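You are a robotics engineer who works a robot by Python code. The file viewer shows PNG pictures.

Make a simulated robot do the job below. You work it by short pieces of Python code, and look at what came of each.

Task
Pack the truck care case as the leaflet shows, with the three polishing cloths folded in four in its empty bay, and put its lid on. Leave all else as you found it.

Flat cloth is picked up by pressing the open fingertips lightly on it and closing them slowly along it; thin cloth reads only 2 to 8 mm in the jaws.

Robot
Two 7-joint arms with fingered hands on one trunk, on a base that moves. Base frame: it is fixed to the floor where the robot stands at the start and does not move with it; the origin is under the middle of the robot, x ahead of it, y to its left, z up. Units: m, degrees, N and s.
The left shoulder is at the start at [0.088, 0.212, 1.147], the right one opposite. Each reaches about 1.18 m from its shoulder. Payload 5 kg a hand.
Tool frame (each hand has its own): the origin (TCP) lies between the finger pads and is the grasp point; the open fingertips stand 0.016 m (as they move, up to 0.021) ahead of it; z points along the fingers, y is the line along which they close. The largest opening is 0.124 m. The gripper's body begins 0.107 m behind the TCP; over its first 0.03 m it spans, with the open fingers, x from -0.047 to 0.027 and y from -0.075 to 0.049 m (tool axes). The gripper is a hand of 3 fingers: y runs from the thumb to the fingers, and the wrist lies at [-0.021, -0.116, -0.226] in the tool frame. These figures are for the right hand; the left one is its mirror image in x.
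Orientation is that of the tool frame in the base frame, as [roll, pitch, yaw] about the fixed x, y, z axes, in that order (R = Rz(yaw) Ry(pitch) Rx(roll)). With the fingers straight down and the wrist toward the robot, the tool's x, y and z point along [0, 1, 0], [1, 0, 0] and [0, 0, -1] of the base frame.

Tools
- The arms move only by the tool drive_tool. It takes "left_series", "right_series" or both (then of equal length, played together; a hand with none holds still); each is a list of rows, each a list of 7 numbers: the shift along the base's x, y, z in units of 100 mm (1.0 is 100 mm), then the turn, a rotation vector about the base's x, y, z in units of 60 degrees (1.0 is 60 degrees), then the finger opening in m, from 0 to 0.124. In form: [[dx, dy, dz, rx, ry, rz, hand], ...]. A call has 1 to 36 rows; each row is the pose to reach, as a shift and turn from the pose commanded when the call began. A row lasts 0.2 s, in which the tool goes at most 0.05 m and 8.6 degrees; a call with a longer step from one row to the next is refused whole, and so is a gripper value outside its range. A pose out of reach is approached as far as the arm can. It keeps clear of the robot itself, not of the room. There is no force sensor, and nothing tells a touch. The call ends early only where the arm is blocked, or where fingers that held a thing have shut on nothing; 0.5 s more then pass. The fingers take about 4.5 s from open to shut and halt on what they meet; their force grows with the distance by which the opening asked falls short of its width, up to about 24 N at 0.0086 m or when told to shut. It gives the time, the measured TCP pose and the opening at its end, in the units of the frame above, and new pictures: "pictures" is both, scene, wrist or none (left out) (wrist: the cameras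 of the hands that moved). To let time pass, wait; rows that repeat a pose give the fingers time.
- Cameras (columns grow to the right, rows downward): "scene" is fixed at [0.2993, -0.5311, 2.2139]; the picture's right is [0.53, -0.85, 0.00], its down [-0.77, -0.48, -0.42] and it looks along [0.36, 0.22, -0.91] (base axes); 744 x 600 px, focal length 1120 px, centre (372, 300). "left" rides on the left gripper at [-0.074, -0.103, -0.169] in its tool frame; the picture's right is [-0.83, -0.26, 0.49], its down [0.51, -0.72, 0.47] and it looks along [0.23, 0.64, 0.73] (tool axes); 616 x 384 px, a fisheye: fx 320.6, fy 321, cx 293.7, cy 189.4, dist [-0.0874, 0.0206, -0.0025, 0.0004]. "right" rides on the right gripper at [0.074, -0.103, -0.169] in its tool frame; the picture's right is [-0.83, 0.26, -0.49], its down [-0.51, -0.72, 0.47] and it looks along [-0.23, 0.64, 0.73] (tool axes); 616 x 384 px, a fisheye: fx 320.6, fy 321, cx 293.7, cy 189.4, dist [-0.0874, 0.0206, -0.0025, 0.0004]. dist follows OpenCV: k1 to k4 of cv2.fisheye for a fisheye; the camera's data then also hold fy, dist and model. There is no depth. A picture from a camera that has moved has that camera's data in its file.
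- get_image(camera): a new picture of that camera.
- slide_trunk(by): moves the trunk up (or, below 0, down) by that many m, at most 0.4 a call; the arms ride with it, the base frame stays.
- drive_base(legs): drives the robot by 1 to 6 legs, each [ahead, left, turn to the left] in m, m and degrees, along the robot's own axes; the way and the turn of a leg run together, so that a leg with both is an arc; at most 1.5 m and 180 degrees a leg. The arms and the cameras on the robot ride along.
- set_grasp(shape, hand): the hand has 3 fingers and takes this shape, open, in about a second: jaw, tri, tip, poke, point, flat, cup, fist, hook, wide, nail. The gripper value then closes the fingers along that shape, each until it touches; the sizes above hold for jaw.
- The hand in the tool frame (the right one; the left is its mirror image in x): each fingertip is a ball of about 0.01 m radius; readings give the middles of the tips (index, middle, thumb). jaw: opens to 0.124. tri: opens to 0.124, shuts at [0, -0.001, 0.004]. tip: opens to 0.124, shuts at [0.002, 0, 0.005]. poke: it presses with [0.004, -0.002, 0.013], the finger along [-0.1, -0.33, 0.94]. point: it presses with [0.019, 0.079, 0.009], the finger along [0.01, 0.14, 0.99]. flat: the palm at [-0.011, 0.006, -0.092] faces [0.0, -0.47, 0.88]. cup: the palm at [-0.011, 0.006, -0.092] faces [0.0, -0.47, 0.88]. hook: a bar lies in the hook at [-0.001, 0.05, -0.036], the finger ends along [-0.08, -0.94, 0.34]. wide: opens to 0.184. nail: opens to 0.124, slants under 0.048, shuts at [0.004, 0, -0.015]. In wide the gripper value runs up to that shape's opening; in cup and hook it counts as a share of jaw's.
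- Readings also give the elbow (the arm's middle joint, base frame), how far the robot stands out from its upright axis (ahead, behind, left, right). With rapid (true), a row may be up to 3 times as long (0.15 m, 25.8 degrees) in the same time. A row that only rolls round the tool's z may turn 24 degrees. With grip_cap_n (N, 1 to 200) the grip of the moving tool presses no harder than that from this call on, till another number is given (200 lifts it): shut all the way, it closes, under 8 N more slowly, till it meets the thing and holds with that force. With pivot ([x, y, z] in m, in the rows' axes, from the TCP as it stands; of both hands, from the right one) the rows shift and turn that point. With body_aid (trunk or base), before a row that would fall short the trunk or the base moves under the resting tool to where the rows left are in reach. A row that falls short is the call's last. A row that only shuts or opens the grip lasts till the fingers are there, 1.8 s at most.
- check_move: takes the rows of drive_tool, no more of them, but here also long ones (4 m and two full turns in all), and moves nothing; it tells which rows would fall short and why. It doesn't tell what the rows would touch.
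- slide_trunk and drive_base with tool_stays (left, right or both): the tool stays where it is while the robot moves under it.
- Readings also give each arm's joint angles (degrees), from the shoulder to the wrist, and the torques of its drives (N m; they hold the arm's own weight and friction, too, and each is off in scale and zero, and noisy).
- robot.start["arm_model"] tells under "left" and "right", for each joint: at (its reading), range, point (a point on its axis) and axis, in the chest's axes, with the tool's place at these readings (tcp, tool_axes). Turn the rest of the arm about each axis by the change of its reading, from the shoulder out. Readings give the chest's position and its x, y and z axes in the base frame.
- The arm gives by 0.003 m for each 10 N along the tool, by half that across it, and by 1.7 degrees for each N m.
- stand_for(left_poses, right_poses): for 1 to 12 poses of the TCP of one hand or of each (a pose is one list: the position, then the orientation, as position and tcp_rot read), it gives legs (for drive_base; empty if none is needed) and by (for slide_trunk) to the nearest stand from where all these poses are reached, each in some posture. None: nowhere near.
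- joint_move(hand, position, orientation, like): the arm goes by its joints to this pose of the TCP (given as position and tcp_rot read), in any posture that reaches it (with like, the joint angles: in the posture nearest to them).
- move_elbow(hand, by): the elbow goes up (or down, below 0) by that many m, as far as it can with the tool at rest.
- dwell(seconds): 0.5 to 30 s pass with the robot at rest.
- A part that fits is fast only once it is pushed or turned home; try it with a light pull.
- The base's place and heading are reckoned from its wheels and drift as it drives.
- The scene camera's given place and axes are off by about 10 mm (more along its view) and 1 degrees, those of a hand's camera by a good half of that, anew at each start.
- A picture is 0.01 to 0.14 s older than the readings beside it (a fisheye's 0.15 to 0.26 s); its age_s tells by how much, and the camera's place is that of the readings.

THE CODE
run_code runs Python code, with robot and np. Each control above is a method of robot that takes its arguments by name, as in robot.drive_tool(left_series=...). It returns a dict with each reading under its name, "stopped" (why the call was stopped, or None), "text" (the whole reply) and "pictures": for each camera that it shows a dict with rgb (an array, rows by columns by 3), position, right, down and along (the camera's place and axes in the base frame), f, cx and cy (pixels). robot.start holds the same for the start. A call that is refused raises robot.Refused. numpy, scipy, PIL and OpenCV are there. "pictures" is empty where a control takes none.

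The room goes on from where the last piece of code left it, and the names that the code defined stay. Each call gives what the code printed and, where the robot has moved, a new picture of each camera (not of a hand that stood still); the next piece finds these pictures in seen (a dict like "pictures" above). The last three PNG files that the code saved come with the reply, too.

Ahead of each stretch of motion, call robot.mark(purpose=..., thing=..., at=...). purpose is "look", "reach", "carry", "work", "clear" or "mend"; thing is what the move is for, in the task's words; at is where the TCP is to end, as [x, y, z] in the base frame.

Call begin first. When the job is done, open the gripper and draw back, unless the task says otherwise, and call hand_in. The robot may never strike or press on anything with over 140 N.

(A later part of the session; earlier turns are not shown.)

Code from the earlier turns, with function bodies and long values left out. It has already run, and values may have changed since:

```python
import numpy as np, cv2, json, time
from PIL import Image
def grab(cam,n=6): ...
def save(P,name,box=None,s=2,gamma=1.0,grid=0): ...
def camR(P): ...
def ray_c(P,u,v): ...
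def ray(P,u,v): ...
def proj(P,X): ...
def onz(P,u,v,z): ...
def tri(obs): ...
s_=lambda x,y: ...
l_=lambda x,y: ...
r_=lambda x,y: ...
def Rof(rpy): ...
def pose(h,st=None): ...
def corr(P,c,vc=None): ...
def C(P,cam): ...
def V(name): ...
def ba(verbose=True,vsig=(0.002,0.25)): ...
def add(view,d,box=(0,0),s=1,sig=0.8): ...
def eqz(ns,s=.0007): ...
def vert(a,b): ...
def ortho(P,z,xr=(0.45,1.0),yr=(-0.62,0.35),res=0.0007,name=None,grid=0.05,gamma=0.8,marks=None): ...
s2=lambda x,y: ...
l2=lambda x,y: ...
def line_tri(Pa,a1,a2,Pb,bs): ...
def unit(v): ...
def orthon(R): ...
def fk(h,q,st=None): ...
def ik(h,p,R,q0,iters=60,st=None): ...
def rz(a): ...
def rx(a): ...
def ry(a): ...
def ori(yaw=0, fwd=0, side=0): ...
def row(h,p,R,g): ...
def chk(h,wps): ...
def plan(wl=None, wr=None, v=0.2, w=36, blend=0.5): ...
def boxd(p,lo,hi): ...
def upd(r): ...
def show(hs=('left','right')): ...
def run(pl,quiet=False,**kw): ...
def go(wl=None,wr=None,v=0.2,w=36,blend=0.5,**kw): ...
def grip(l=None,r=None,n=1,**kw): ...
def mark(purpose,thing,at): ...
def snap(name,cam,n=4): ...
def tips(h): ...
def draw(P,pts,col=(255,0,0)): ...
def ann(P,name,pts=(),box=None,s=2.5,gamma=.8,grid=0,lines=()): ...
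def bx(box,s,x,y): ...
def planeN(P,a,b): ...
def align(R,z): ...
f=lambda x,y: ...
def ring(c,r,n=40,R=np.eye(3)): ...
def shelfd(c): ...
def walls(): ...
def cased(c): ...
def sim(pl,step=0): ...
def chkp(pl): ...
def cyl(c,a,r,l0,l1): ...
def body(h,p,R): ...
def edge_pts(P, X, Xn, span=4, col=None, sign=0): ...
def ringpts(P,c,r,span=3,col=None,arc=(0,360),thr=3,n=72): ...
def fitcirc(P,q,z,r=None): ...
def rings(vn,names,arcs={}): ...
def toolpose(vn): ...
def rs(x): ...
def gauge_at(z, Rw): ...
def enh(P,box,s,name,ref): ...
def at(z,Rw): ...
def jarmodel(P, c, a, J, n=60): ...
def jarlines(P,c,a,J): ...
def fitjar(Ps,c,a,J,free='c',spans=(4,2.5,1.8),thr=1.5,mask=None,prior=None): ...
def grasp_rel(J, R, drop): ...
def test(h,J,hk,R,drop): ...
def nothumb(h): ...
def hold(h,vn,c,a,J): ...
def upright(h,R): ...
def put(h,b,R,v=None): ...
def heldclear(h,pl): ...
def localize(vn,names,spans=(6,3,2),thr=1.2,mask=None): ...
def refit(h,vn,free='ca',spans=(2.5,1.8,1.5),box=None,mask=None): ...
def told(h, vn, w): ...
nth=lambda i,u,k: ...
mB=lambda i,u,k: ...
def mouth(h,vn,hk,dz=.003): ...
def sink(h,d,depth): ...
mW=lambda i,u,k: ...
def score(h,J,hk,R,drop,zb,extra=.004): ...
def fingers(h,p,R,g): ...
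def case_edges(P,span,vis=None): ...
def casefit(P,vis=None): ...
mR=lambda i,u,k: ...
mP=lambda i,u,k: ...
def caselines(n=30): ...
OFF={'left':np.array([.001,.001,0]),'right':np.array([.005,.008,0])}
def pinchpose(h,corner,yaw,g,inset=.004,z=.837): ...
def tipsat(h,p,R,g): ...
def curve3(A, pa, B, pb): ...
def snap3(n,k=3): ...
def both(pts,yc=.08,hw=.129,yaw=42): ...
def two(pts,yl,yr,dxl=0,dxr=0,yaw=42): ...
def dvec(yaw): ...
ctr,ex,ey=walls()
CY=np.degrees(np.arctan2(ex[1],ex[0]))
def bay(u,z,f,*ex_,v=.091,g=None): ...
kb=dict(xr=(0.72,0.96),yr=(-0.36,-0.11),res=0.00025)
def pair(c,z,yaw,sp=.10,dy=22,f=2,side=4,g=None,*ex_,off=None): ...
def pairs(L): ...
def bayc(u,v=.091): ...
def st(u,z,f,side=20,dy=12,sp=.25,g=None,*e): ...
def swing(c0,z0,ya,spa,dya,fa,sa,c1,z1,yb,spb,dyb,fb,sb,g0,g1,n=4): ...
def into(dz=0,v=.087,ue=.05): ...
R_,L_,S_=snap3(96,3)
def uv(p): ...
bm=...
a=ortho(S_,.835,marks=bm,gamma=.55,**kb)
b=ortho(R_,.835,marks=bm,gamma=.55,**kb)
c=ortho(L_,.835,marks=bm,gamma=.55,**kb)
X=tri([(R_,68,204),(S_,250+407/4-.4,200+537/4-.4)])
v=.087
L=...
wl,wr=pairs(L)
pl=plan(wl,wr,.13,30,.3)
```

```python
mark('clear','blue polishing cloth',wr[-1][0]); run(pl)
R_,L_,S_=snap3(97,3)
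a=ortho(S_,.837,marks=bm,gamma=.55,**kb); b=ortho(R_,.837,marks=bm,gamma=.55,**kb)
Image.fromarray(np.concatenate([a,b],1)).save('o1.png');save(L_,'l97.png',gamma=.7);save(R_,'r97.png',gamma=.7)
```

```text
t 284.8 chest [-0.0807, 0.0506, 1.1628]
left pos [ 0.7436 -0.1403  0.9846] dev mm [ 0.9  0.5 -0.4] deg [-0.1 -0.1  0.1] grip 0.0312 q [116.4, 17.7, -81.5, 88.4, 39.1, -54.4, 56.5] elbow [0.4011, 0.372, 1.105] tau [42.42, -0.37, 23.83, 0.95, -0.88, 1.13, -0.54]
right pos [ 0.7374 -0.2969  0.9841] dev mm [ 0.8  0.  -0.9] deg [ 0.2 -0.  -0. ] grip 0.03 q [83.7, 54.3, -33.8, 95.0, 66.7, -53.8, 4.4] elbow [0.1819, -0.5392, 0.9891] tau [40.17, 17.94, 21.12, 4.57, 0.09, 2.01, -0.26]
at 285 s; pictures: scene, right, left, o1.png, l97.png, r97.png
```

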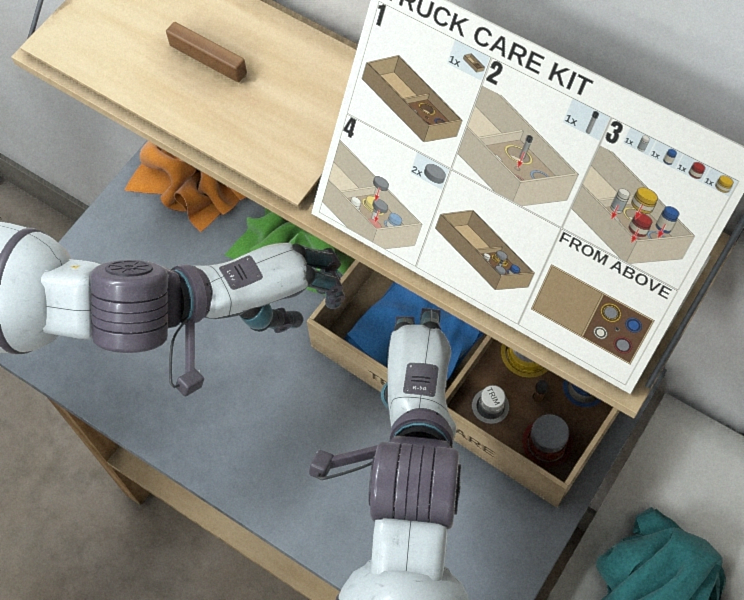

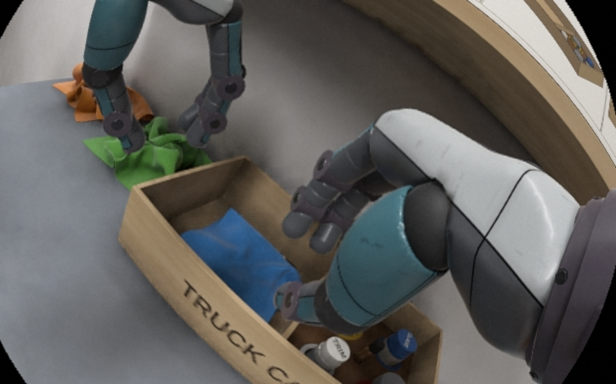

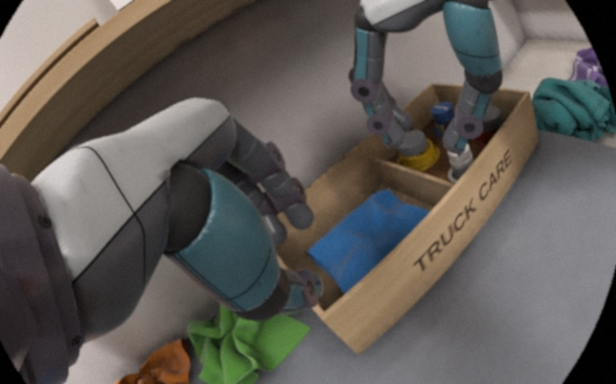

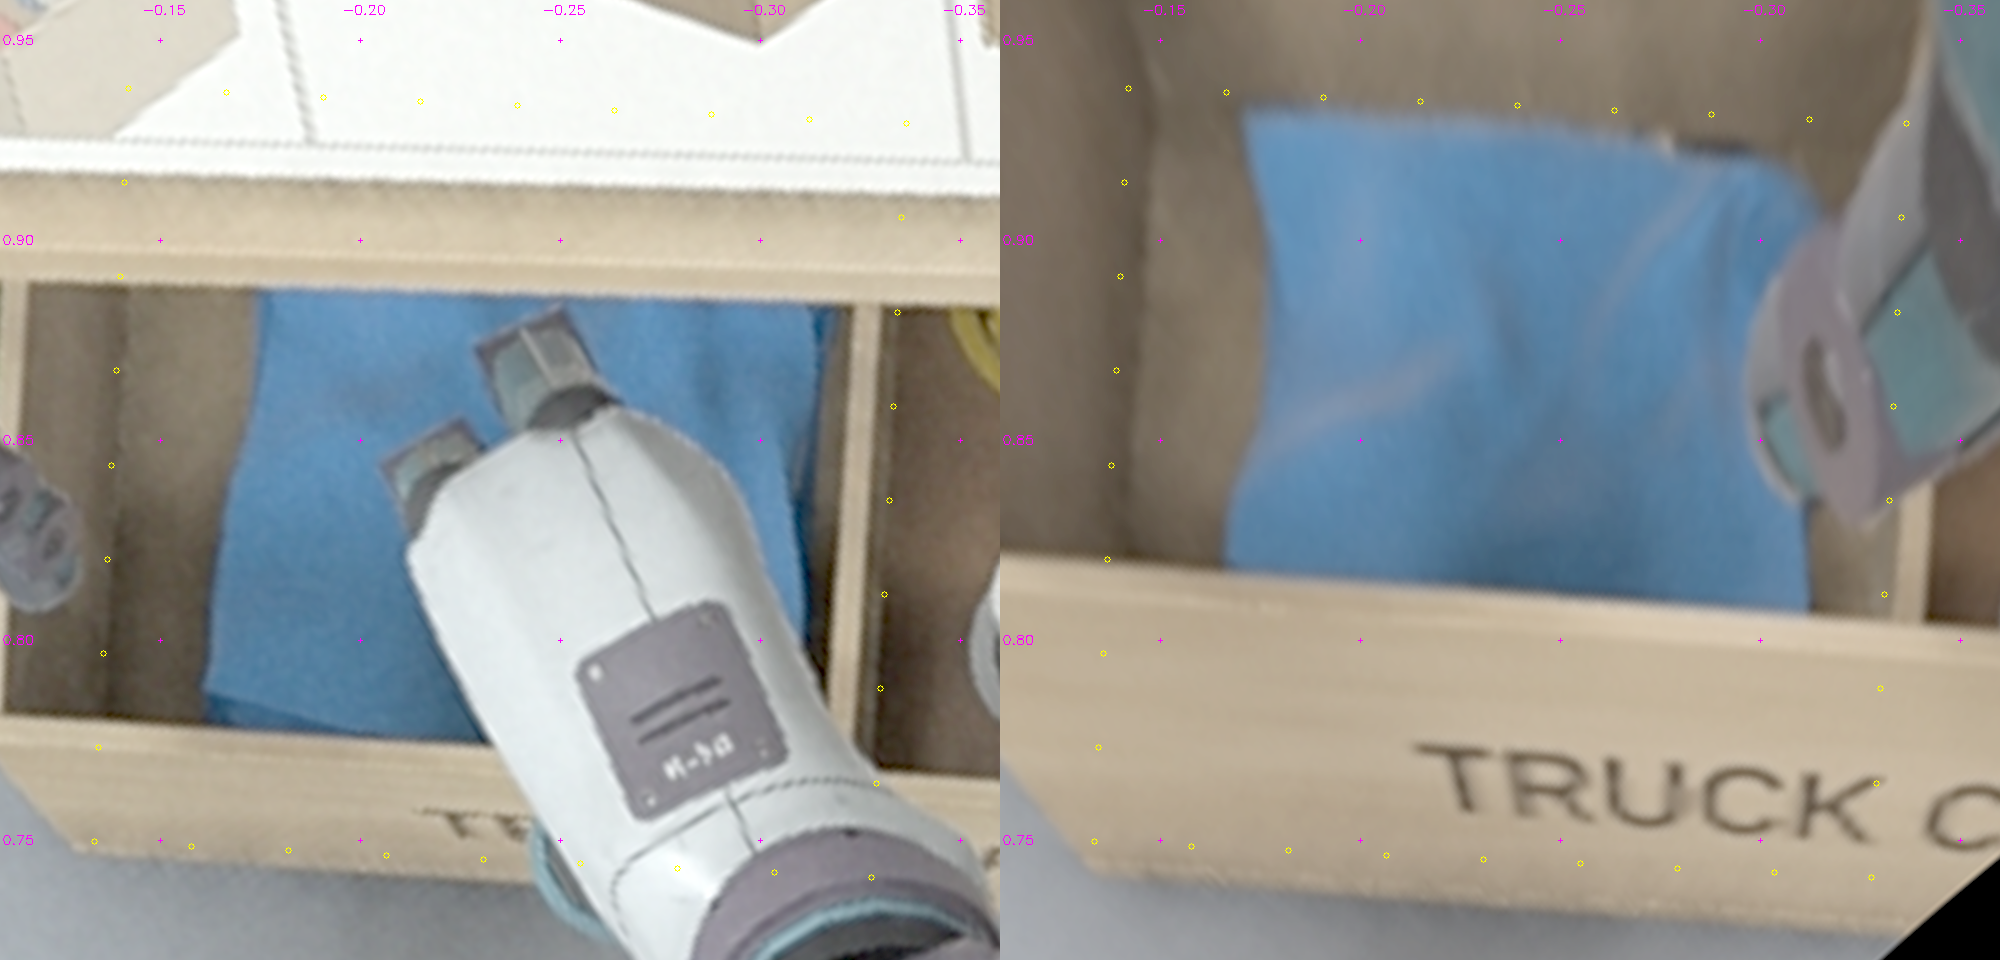

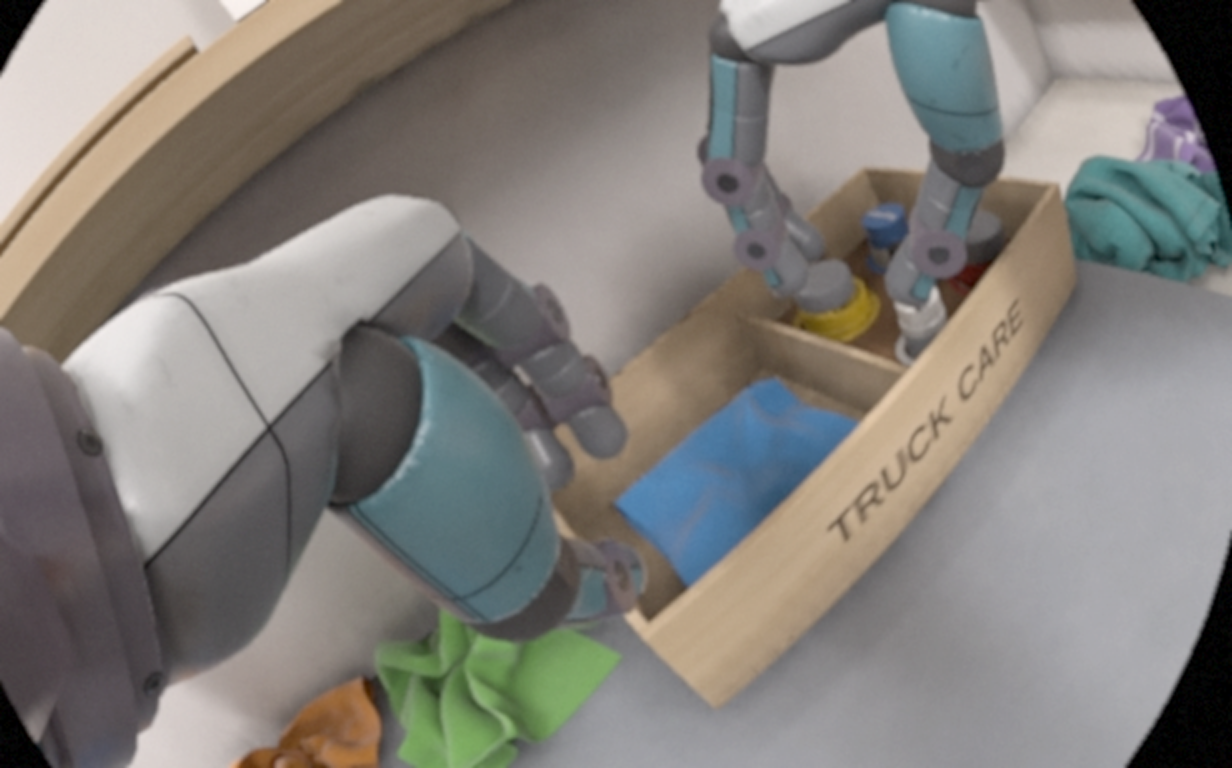

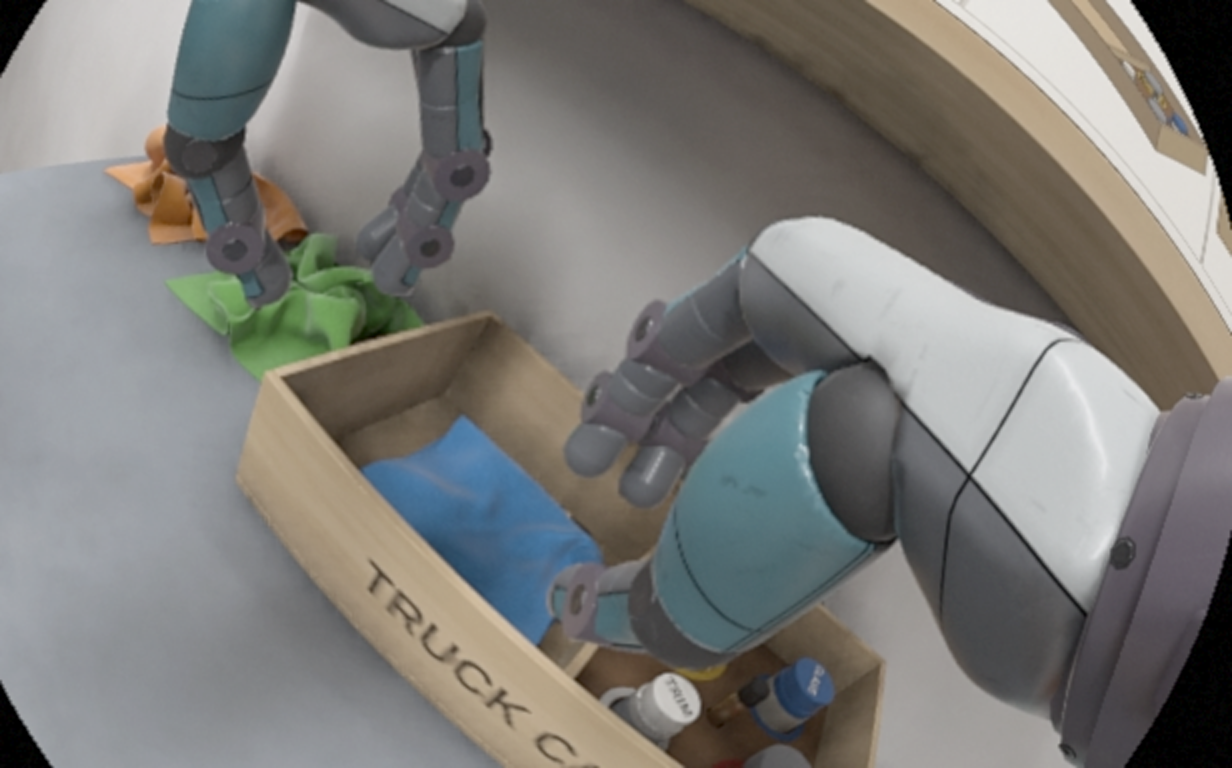

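```python
X=tri([(R_,231,208),(L_,308,251)]);print(uv(X[0]),X[1])
X=tri([(R_,301,272),(L_,389,188)]);print(uv(X[0]),X[1])
kg=dict(xr=(.76,1.0),yr=(-.15,.10),res=.00025)
a=ortho(V('s92'),.823,**kg); b=ortho(L_,.823,**kg); c=ortho(V('r92'),.823,**kg); d=ortho(V('l92'),.823,**kg)
Image.fromarray(np.concatenate([a,b],1)).save('o1.png');Image.fromarray(np.concatenate([c,d],1)).save('o2.png')
print(tri([(L_,310,328.5),(V('r92'),317,108.5),(V('l92'),307,87.5)]))
print(tri([(R_,82.5,141.5),(V('r92'),218,95),(V('s92'),226,255.5)]))
```

```text
[0.0845 0.1566 0.8402] [array([ 0.4, -0.4]), array([0.4, 0.4])]
[0.0401 0.0235 0.8658] [array([-2.7,  2.5]), array([-2.1, -2.7])]
(array([ 0.8294, -0.1056,  0.8226]), [array([ 2.7, -0.8]), array([-2.5, -2.8]), array([ 1.8, -0.2])])
(array([0.8074, 0.0536, 0.8204]), [array([-0.7,  0.6]), array([-0.4, -1.2]), array([0.8, 0.4])])
at 285 s; pictures: o1.png, o2.png
```

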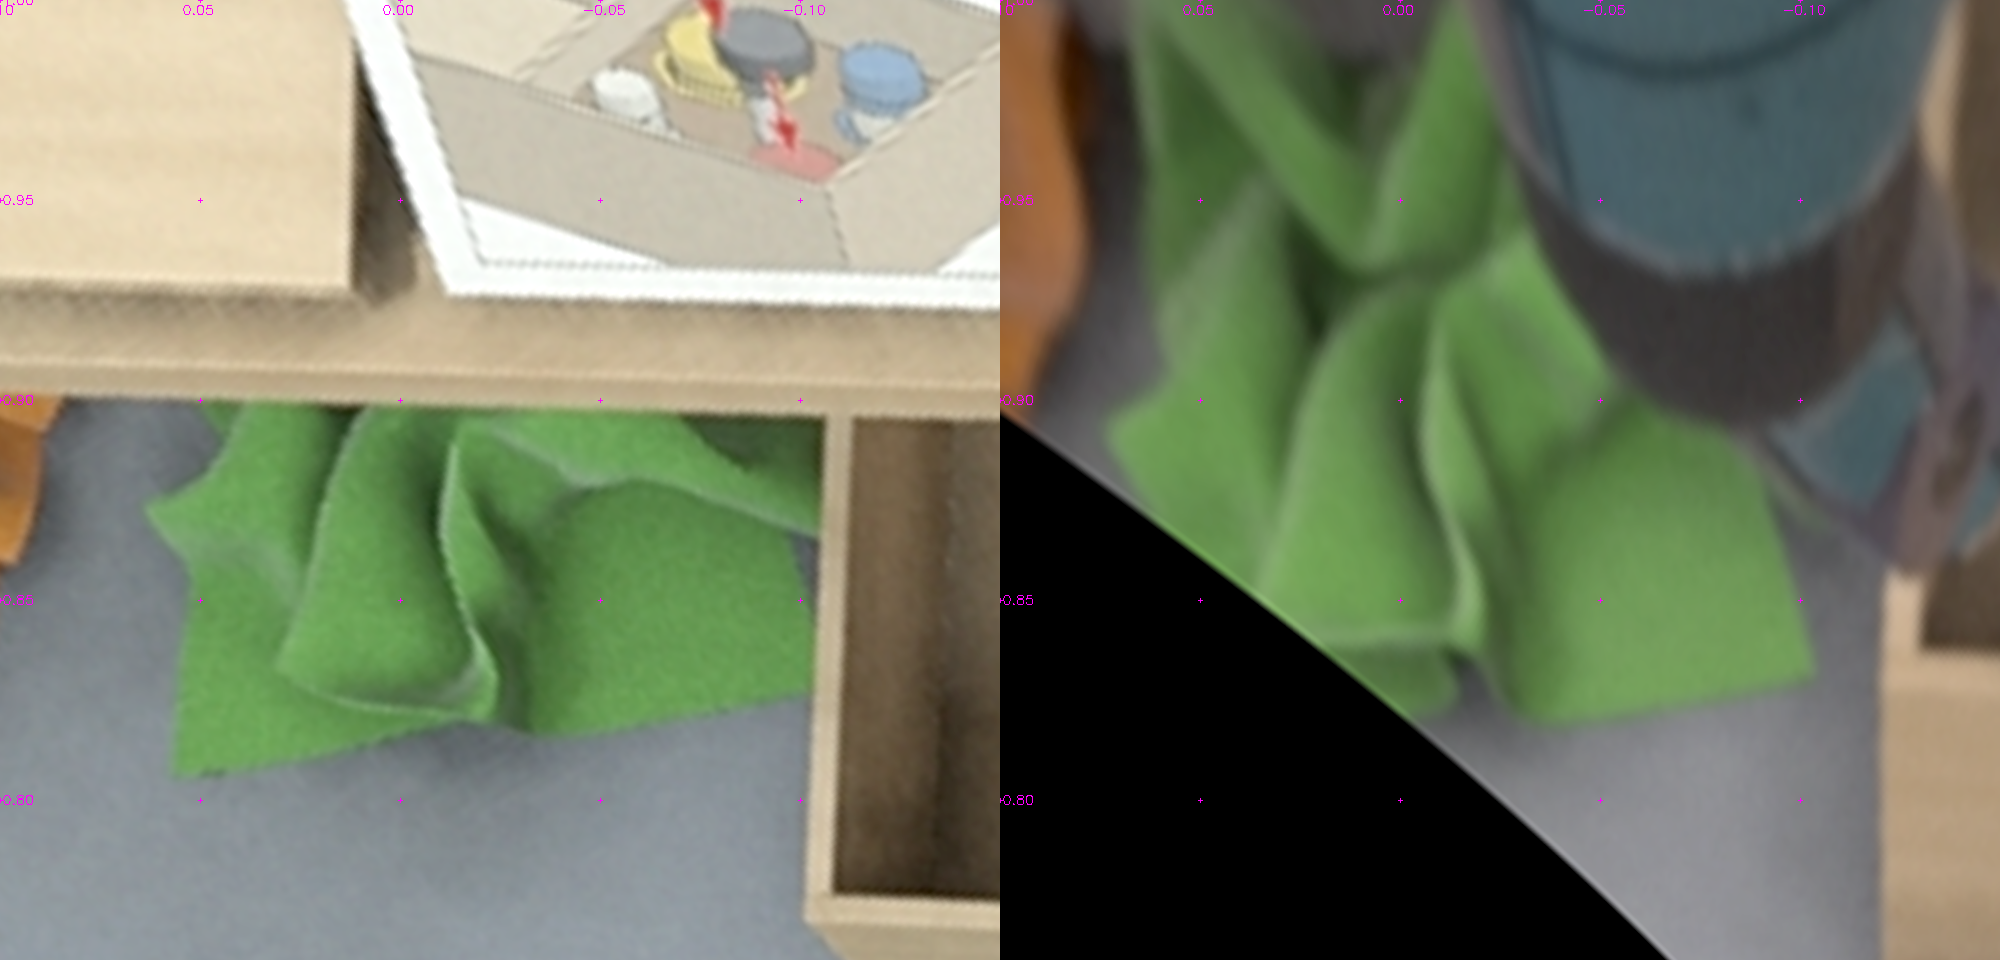

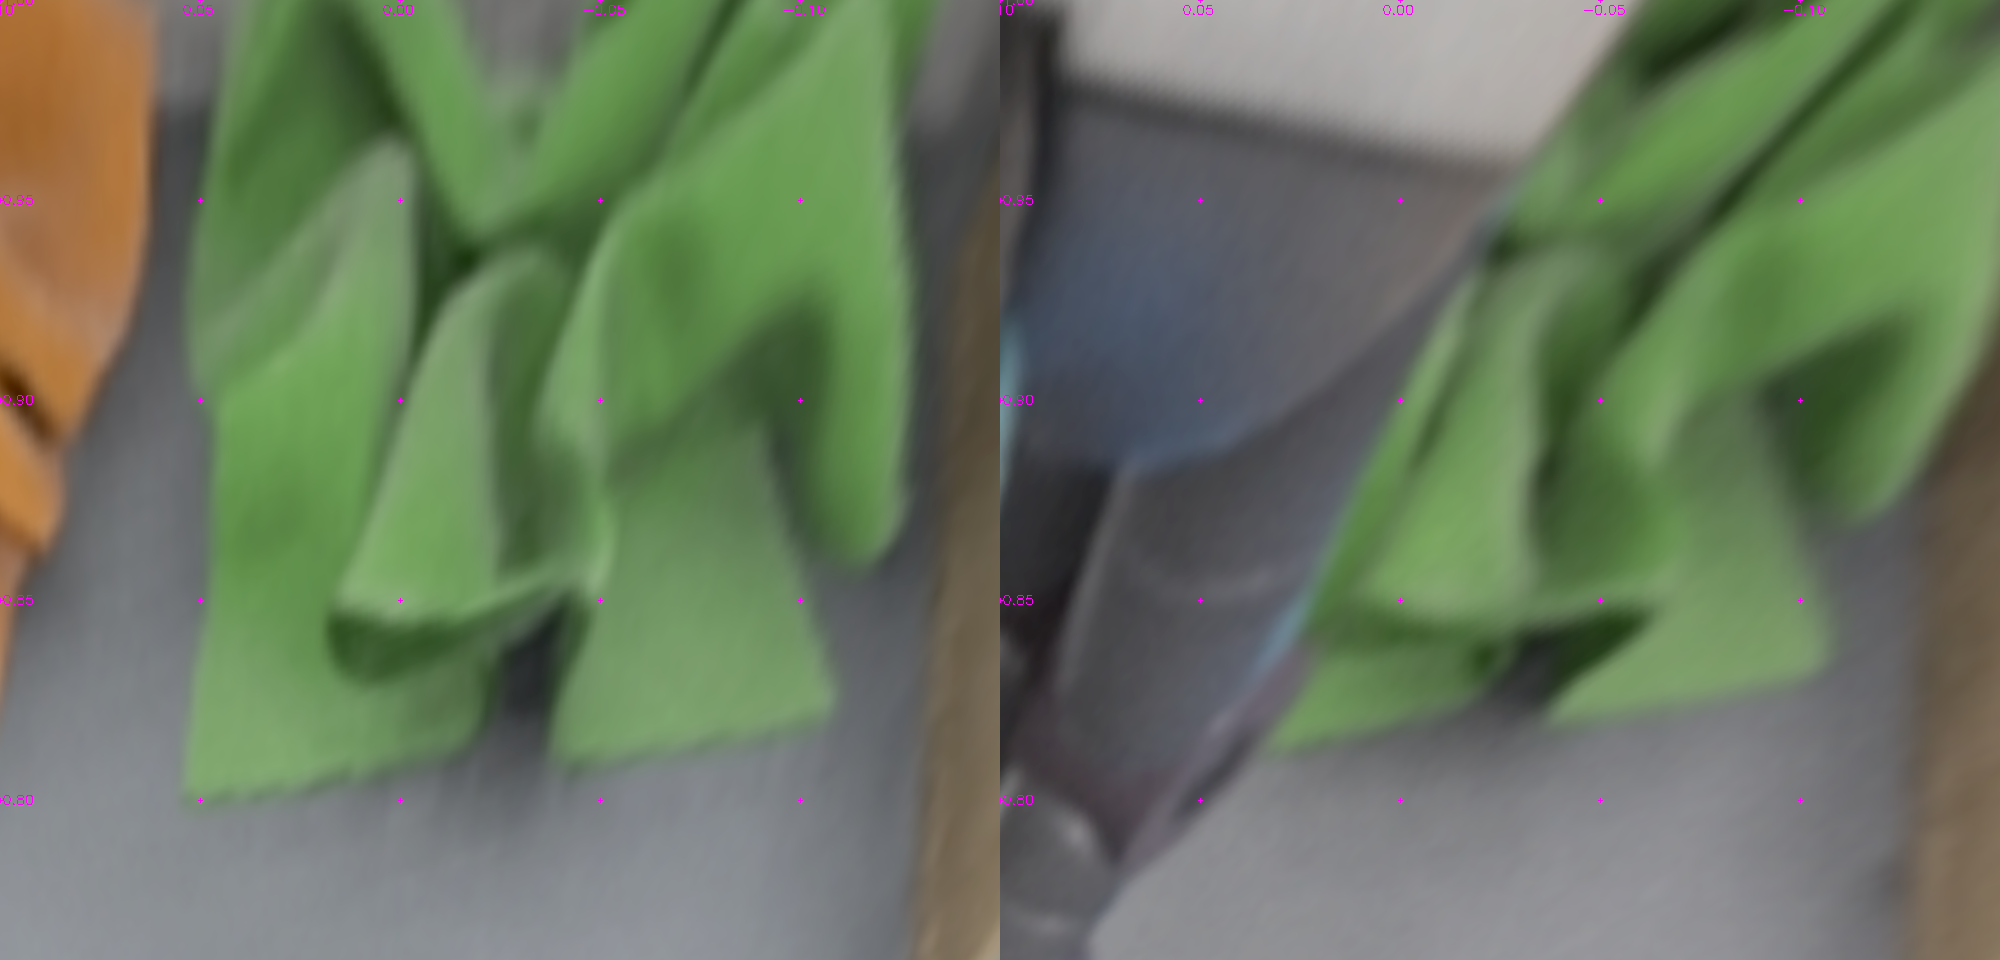

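```python
def thumbpose(h,xy,yaw,f,g,zc=.831,side=0,*e):
    R=ori(yaw,f,side); p=np.r_[xy[0],xy[1],zc]-R@np.array([0,-(g/2+.0105),.004])-OFF[h]
    return (p,R,g)+e
gL=np.array([.807,.055]); gR=np.array([.829,-.106])
tL=gL+.016*dvec(-43)[:2]; tR=gR+.016*dvec(57)[:2]
wl=[(np.array([.745,-.05,.975]),ori(-27,22),.02),thumbpose('left',tL+[-.025,0],-30,18,.010,.895),thumbpose('left',tL+[-.004,0],-30,16,.010,.85,0,.1),thumbpose('left',tL,-30,16,.010,.831,0,.04)]
wr=[(np.array([.745,-.20,.98]),ori(24,22),.02),thumbpose('right',tR+[-.025,0.002],28,18,.010,.925),thumbpose('right',tR+[-.004,0],30,16,.010,.85,-3,.1),thumbpose('right',tR,30,16,.010,.831,-3,.04)]
pl=plan(wl,wr,.17,30,.3); sim(pl,2); chkp(pl)
```

```text
left 0 [ 0.743 -0.13   0.984] [116.  19. -82.  89.  39. -54.  56.] elbow [0.4  0.38 1.11] wrist [ 0.584 -0.019  1.149] shelf 0.065 case 0.136 fing 0.058
left 2 [ 0.745 -0.07   0.977] [116.  25. -82.  93.  40. -53.  54.] elbow [0.38 0.43 1.1 ] wrist [0.584 0.037 1.143] shelf 0.072 case 0.142 fing 0.074
left 4 [ 0.764 -0.022  0.952] [115.  29. -83.  91.  44. -48.  49.] elbow [0.37 0.46 1.1 ] wrist [0.608 0.085 1.122] shelf 0.087 case 0.145 fing 0.090
left 6 [0.792 0.019 0.918] [115.  30. -85.  86.  50. -43.  41.] elbow [0.36 0.47 1.09] wrist [0.644 0.127 1.094] shelf 0.077 case 0.154 fing 0.120
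left 8 [0.811 0.036 0.89 ] [114.  30. -86.  81.  54. -40.  35.] elbow [0.37 0.47 1.09] wrist [0.667 0.144 1.071] shelf 0.074 case 0.157 fing 0.134
left 10 [0.821 0.036 0.867] [113.  28. -87.  78.  56. -38.  33.] elbow [0.37 0.46 1.08] wrist [0.68  0.142 1.051] shelf 0.080 case 0.149 fing 0.131
left 12 [0.828 0.036 0.849] [112.  27. -87.  76.  56. -37.  32.] elbow [0.37 0.45 1.07] wrist [0.688 0.141 1.034] shelf 0.091 case 0.144 fing 0.131
left 14 [0.83  0.036 0.839] [112.  27. -87.  75.  56. -36.  32.] elbow [0.37 0.45 1.07] wrist [0.69  0.141 1.024] shelf 0.098 case 0.143 fing 0.131
left 15 rows; clear shelf 0.065 case 0.136 fingers-case 0.058 table 0.069; ik err 0.0002; max dq 4 [112.  27. -87.  75.  56. -36.  32.]
right 0 [ 0.738 -0.286  0.984] [ 84.  54. -34.  96.  65. -54.   5.] elbow [ 0.19 -0.54  0.99] wrist [ 0.57  -0.383  1.149] shelf 0.065 case 0.135 fing 0.058
right 2 [ 0.743 -0.221  0.981] [ 86.  49. -37.  98.  59. -56.  10.] elbow [ 0.21 -0.51  0.98] wrist [ 0.576 -0.319  1.147] shelf 0.067 case 0.131 fing 0.055
right 4 [ 0.771 -0.165  0.965] [ 89.  43. -40.  94.  56. -57.  10.] elbow [ 0.25 -0.47  0.97] wrist [ 0.61  -0.265  1.135] shelf 0.070 case 0.109 fing 0.040
right 6 [ 0.808 -0.114  0.943] [ 92.  36. -43.  86.  54. -57.   7.] elbow [ 0.29 -0.42  0.97] wrist [ 0.656 -0.216  1.119] shelf 0.047 case 0.085 fing 0.020
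right 8 [ 0.83  -0.092  0.912] [ 92.  32. -45.  80.  54. -55.   4.] elbow [ 0.31 -0.39  0.96] wrist [ 0.683 -0.193  1.092] shelf 0.041 case 0.056 fing 0.016
right 10 [ 0.841 -0.093  0.873] [ 92.  31. -47.  77.  53. -53.   2.] elbow [ 0.31 -0.38  0.95] wrist [ 0.695 -0.189  1.058] shelf 0.062 case 0.019 fing 0.003
right 12 [ 0.847 -0.093  0.849] [ 91.  30. -47.  75.  53. -51.  -0.] elbow [ 0.31 -0.38  0.95] wrist [ 0.702 -0.188  1.034] shelf 0.081 case -0.004 fing -0.006
right 14 [ 0.849 -0.093  0.839] [ 90.  30. -47.  74.  53. -50.  -1.] elbow [ 0.31 -0.37  0.94] wrist [ 0.704 -0.188  1.025] shelf 0.089 case -0.012 fing -0.009
right 15 rows; clear shelf 0.037 case -0.012 fingers-case -0.009 table 0.069; ik err 0.0001; max dq 4 [ 90.  30. -47.  74.  53. -50.  -1.]
 hands apart: min 0.055 at row 12, end 0.055
every row is in reach
left
at 285 s; pictures: scene
```

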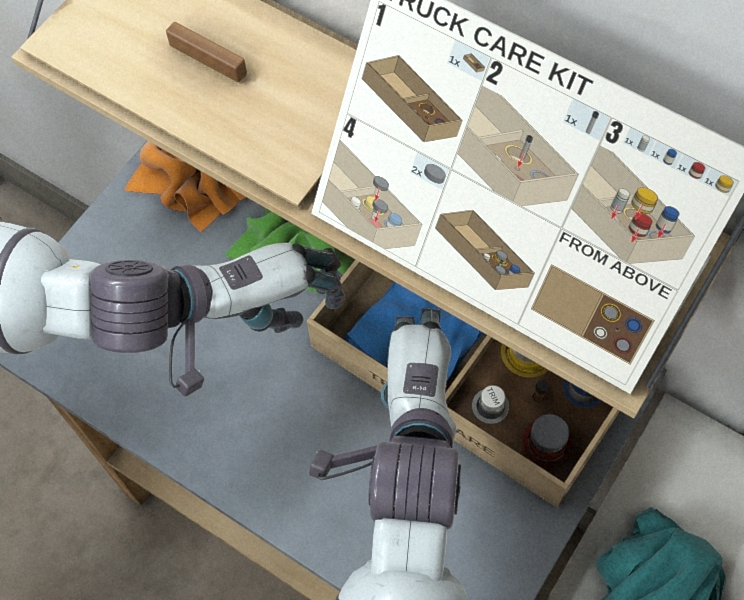

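```python
def clr(h,p,R,g):
    p=p+OFF[h]; c,r=body(h,p,R); cf,rf=fingers(h,p,R,g)
    return (cased(c)-r).min(),(cased(cf)-rf).min(),(cf[:8,2]-rf[:8]).min()
def apart(a,b):
    A=[np.r_[x,y] for x,y in zip(body('left',a[0]+OFF['left'],a[1]),fingers('left',a[0]+OFF['left'],a[1],a[2]))]
    B=[np.r_[x,y] for x,y in zip(body('right',b[0]+OFF['right'],b[1]),fingers('right',b[0]+OFF['right'],b[1],b[2]))]
    return (np.linalg.norm(A[0][:,None]-B[0][None],axis=2)-A[1][:,None]-B[1][None]).min()
for yaw in (0,10,20,30):
  for side in (0,-6,-12):
    for f in (12,18):
        b=thumbpose('right',tR,yaw,f,.010,.831,side); a=thumbpose('left',tL,-35,16,.010,.831)
        print(yaw,side,f,np.round(clr('right',*b),4),round(apart(a,b),3))
```

```text
0 0 12 [0.0119 0.0145 0.8268] 0.048
0 0 18 [0.0107 0.0142 0.8298] 0.041
0 -6 12 [0.0201 0.017  0.8255] 0.034
0 -6 18 [0.0194 0.0169 0.8286] 0.027
0 -12 12 [0.0284 0.0184 0.8243] 0.024
0 -12 18 [0.0283 0.0184 0.8274] 0.018
10 0 12 [0.007  0.0092 0.8268] 0.062
10 0 18 [0.0035 0.0074 0.8298] 0.062
10 -6 12 [0.0158 0.0175 0.8255] 0.046
10 -6 18 [0.0127 0.0158 0.8286] 0.045
10 -12 12 [0.0247 0.0237 0.8243] 0.031
10 -12 18 [0.022  0.0235 0.8274] 0.031
20 0 12 [0.0006 0.0033 0.8268] 0.056
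20 0 18 [-0.0047  0.0002  0.8298] 0.056
20 -6 12 [0.0086 0.0112 0.8255] 0.051
20 -6 18 [0.0038 0.0082 0.8286] 0.051
20 -12 12 [0.0167 0.0191 0.8243] 0.042
20 -12 18 [0.0124 0.0161 0.8274] 0.044
30 0 12 [-0.005  -0.0022  0.8268] 0.049
30 0 18 [-0.0118 -0.0065  0.8298] 0.05
30 -6 12 [0.0017 0.005  0.8255] 0.043
30 -6 18 [-0.0047  0.0008  0.8286] 0.045
30 -12 12 [0.0089 0.0123 0.8243] 0.036
30 -12 18 [0.003  0.0082 0.8274] 0.038
at 285 s; pictures: none, as the robot has not moved
```

```python
wl=[(np.array([.745,-.04,.975]),ori(-27,22),.02),thumbpose('left',tL+[-.025,0],-30,18,.010,.895),thumbpose('left',tL+[-.004,0],-30,16,.010,.85,0,.1),thumbpose('left',tL,-30,16,.010,.831,0,.04)]
wr=[(np.array([.745,-.19,.98]),ori(17,22,-2),.02),thumbpose('right',tR+[-.025,0.004],11,19,.010,.925,-7),thumbpose('right',tR+[-.004,0.001],10,17,.010,.85,-7,.1),thumbpose('right',tR,10,17,.010,.831,-7,.04)]
pl=plan(wl,wr,.17,30,.3); sim(pl)
print(min(min(clr('right',*w)[:2]) for w in pl['right']))
mark('reach','green polishing cloth',wr[-1][0]); run(pl)
R_,L_,S_=snap3(98,3)
print(tips('left')+OFF['left'],tips('right')+OFF['right'])
save(L_,'l98.png',gamma=.8);save(R_,'r98.png',gamma=.8)
```

```text
left 15 rows; clear shelf 0.065 case 0.136 fingers-case 0.058 table 0.069; ik err 0.0002; max dq 4 [112.  27. -87.  75.  56. -36.  32.]
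right 15 rows; clear shelf 0.065 case 0.008 fingers-case 0.010 table 0.068; ik err 0.0001; max dq 7 [ 89.  27. -49.  80.  24. -60.  30.]
 hands apart: min 0.035 at row 10, end 0.036
0.014758902814259296
t 288.1 chest [-0.0824, 0.0505, 1.1632]
left pos [0.8294 0.0362 0.8411] dev mm [-0.3  0.   2. ] deg [ 0.2 -0.2 -0.1] grip 0.0118 q [111.7, 26.9, -87.5, 74.9, 55.8, -36.0, 31.9] elbow [0.3719, 0.4461, 1.069] tau [42.94, 1.61, 21.29, 2.72, -0.47, 1.18, -0.2]
right pos [ 0.8506 -0.0967  0.843 ] dev mm [-0.2  0.3  3.7] deg [ 0.1  0.  -0. ] grip 0.0094 q [89.0, 27.0, -48.8, 79.6, 23.9, -59.9, 29.9] elbow [0.313, -0.3551, 0.9279] tau [46.87, 5.78, 15.83, 5.61, -0.52, 1.02, -0.36]
[[0.8377 0.0186 0.8405]
 [0.8507 0.0397 0.8402]
 [0.8182 0.0433 0.8341]] [[ 0.8643 -0.0756  0.8412]
 [ 0.8689 -0.0987  0.8441]
 [ 0.836  -0.0926  0.835 ]]
at 288 s; pictures: scene, right, left, l98.png, r98.png
```

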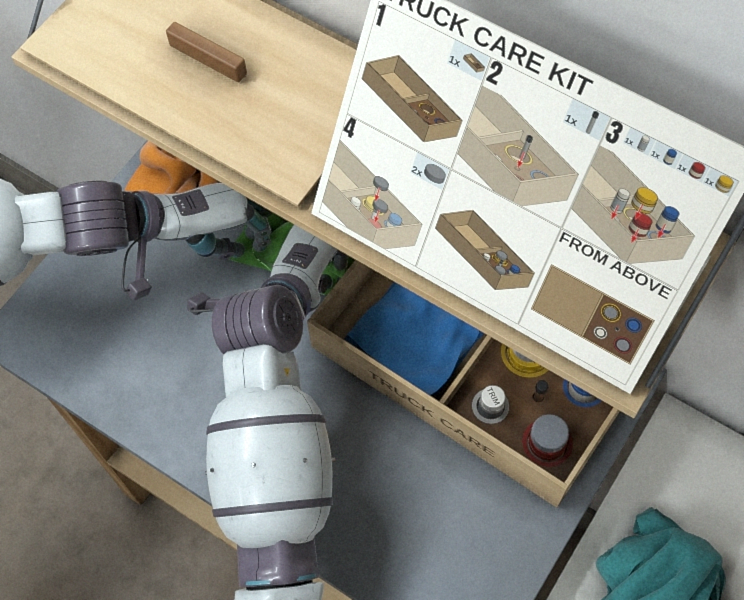

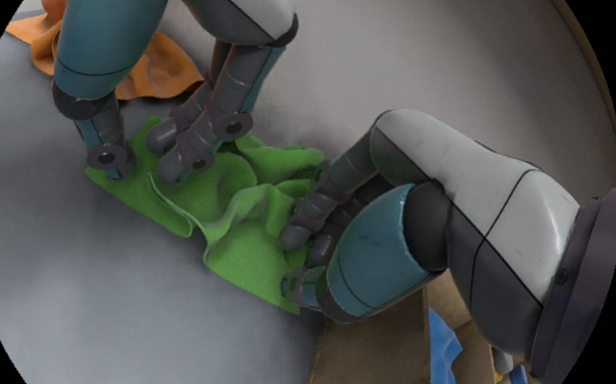

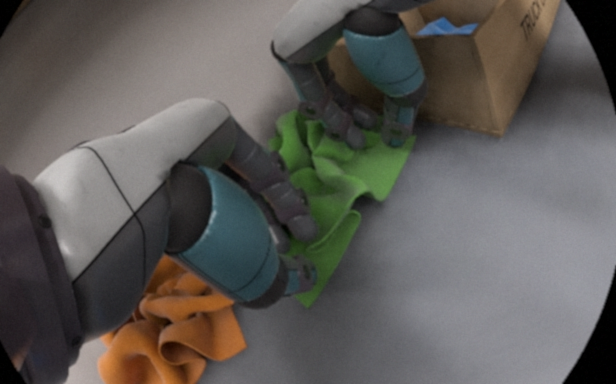

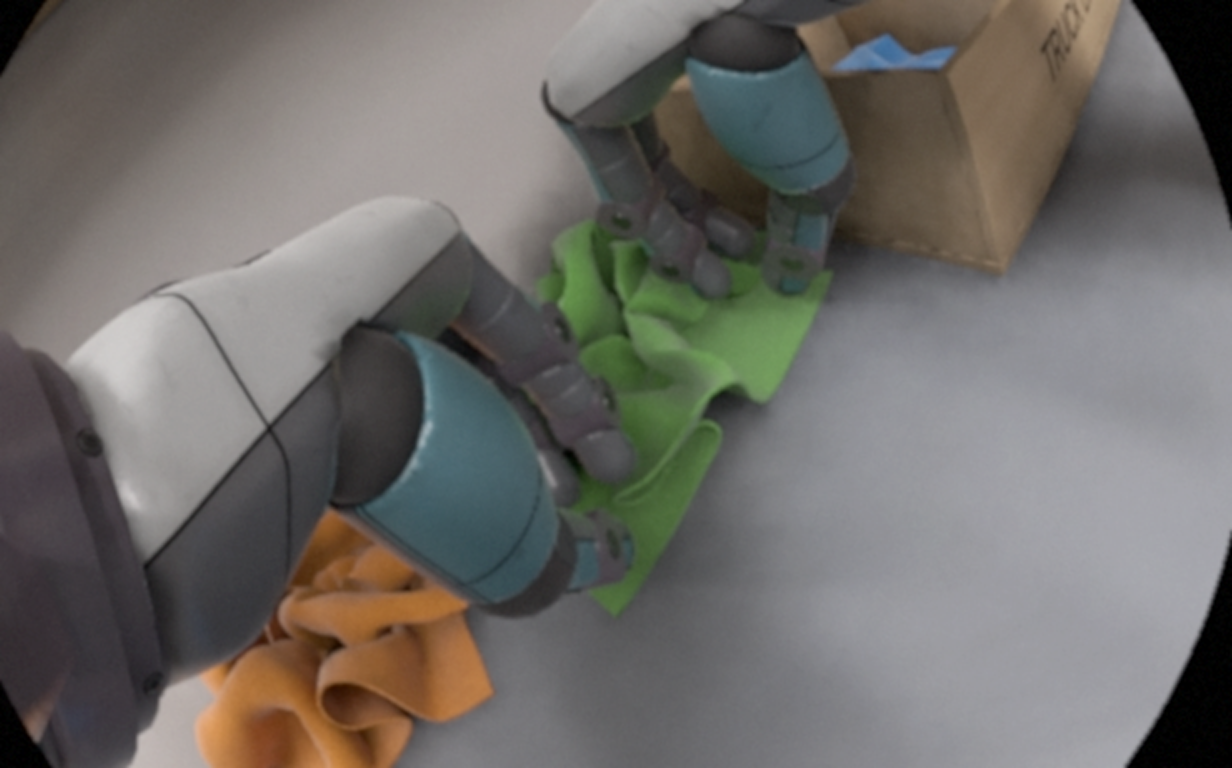

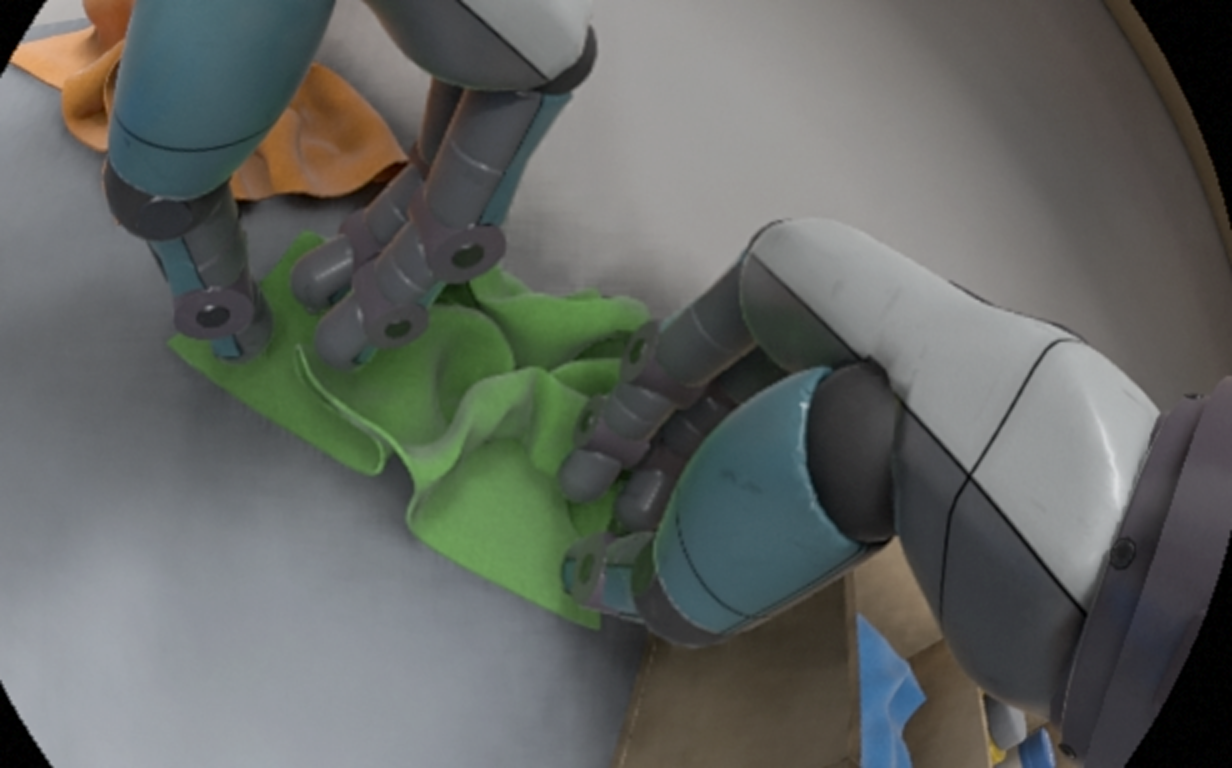

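```python
eL=np.array([.68,.145]); eR=np.array([.68,-.097])
wl=[thumbpose('left',tL+[-.004,.002],-30,27,.010,.832),thumbpose('left',(.76,.09),-33,27,.012,.832),thumbpose('left',(.71,.135),-38,22,.024,.832),thumbpose('left',eL,-43,13,.031,.8315)]
wr=[thumbpose('right',tR+[-.004,0],6,25,.010,.833,-7),thumbpose('right',(.77,-.092),8,25,.012,.833,-6),thumbpose('right',(.71,-.094),26,21,.024,.833,-3),thumbpose('right',eR,43,13,.031,.832)]
pl=plan(wl,wr,.07,30,.3); sim(pl)
print([round(min(clr('right',*w)[:2]),3) for w in pl['right']])
mark('work','green polishing cloth',wr[-1][0]); run(pl)
R_,L_,S_=snap3(99,3)
print(tips('left')+OFF['left'],tips('right')+OFF['right'])
save(L_,'l99.png',gamma=.8);save(R_,'r99.png',gamma=.8)
```

```text
left 16 rows; clear shelf 0.106 case 0.145 fingers-case 0.132 table 0.059; ik err 0.0001; max dq 9 [118.  45. -98.  96.  72. -30.  18.]
right 16 rows; clear shelf 0.110 case 0.006 fingers-case 0.009 table 0.060; ik err 0.0002; max dq 9 [ 88.  44. -54.  96.  68. -51.  -2.]
 hands apart: min 0.038 at row 0, end 0.124
[np.float64(0.015), np.float64(0.015), np.float64(0.013), np.float64(0.013), np.float64(0.012), np.float64(0.011), np.float64(0.014), np.float64(0.018), np.float64(0.017), np.float64(0.017), np.float64(0.019), np.float64(0.024), np.float64(0.028), np.float64(0.032), np.float64(0.035), np.float64(0.037)]
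t 291.8 chest [-0.0819, 0.0505, 1.1626]
left pos [0.6966 0.1281 0.8437] dev mm [-0.3  0.8  2.5] deg [ 0.  -0.3 -0.1] grip 0.0326 q [118.3, 45.3, -97.6, 96.8, 71.4, -30.6, 17.9] elbow [0.2979, 0.576, 1.1179] tau [34.39, 1.86, 20.96, -0.47, -0.01, 0.74, -0.26]
right pos [ 0.6982 -0.0875  0.8453] dev mm [0.6 0.1 3.6] deg [-0.1  0.1 -0.2] grip 0.0295 q [88.1, 44.3, -53.8, 95.9, 68.1, -51.9, -2.0] elbow [0.2451, -0.4759, 0.9621] tau [36.31, 10.81, 16.21, 4.09, 0.13, 0.39, -0.22]
[[0.7085 0.1031 0.8452]
 [0.7243 0.1207 0.8441]
 [0.6775 0.1476 0.8341]] [[ 0.7089 -0.0544  0.8455]
 [ 0.7251 -0.0717  0.8463]
 [ 0.6786 -0.0982  0.8357]]
at 292 s; pictures: scene, right, left, l99.png, r99.png
```

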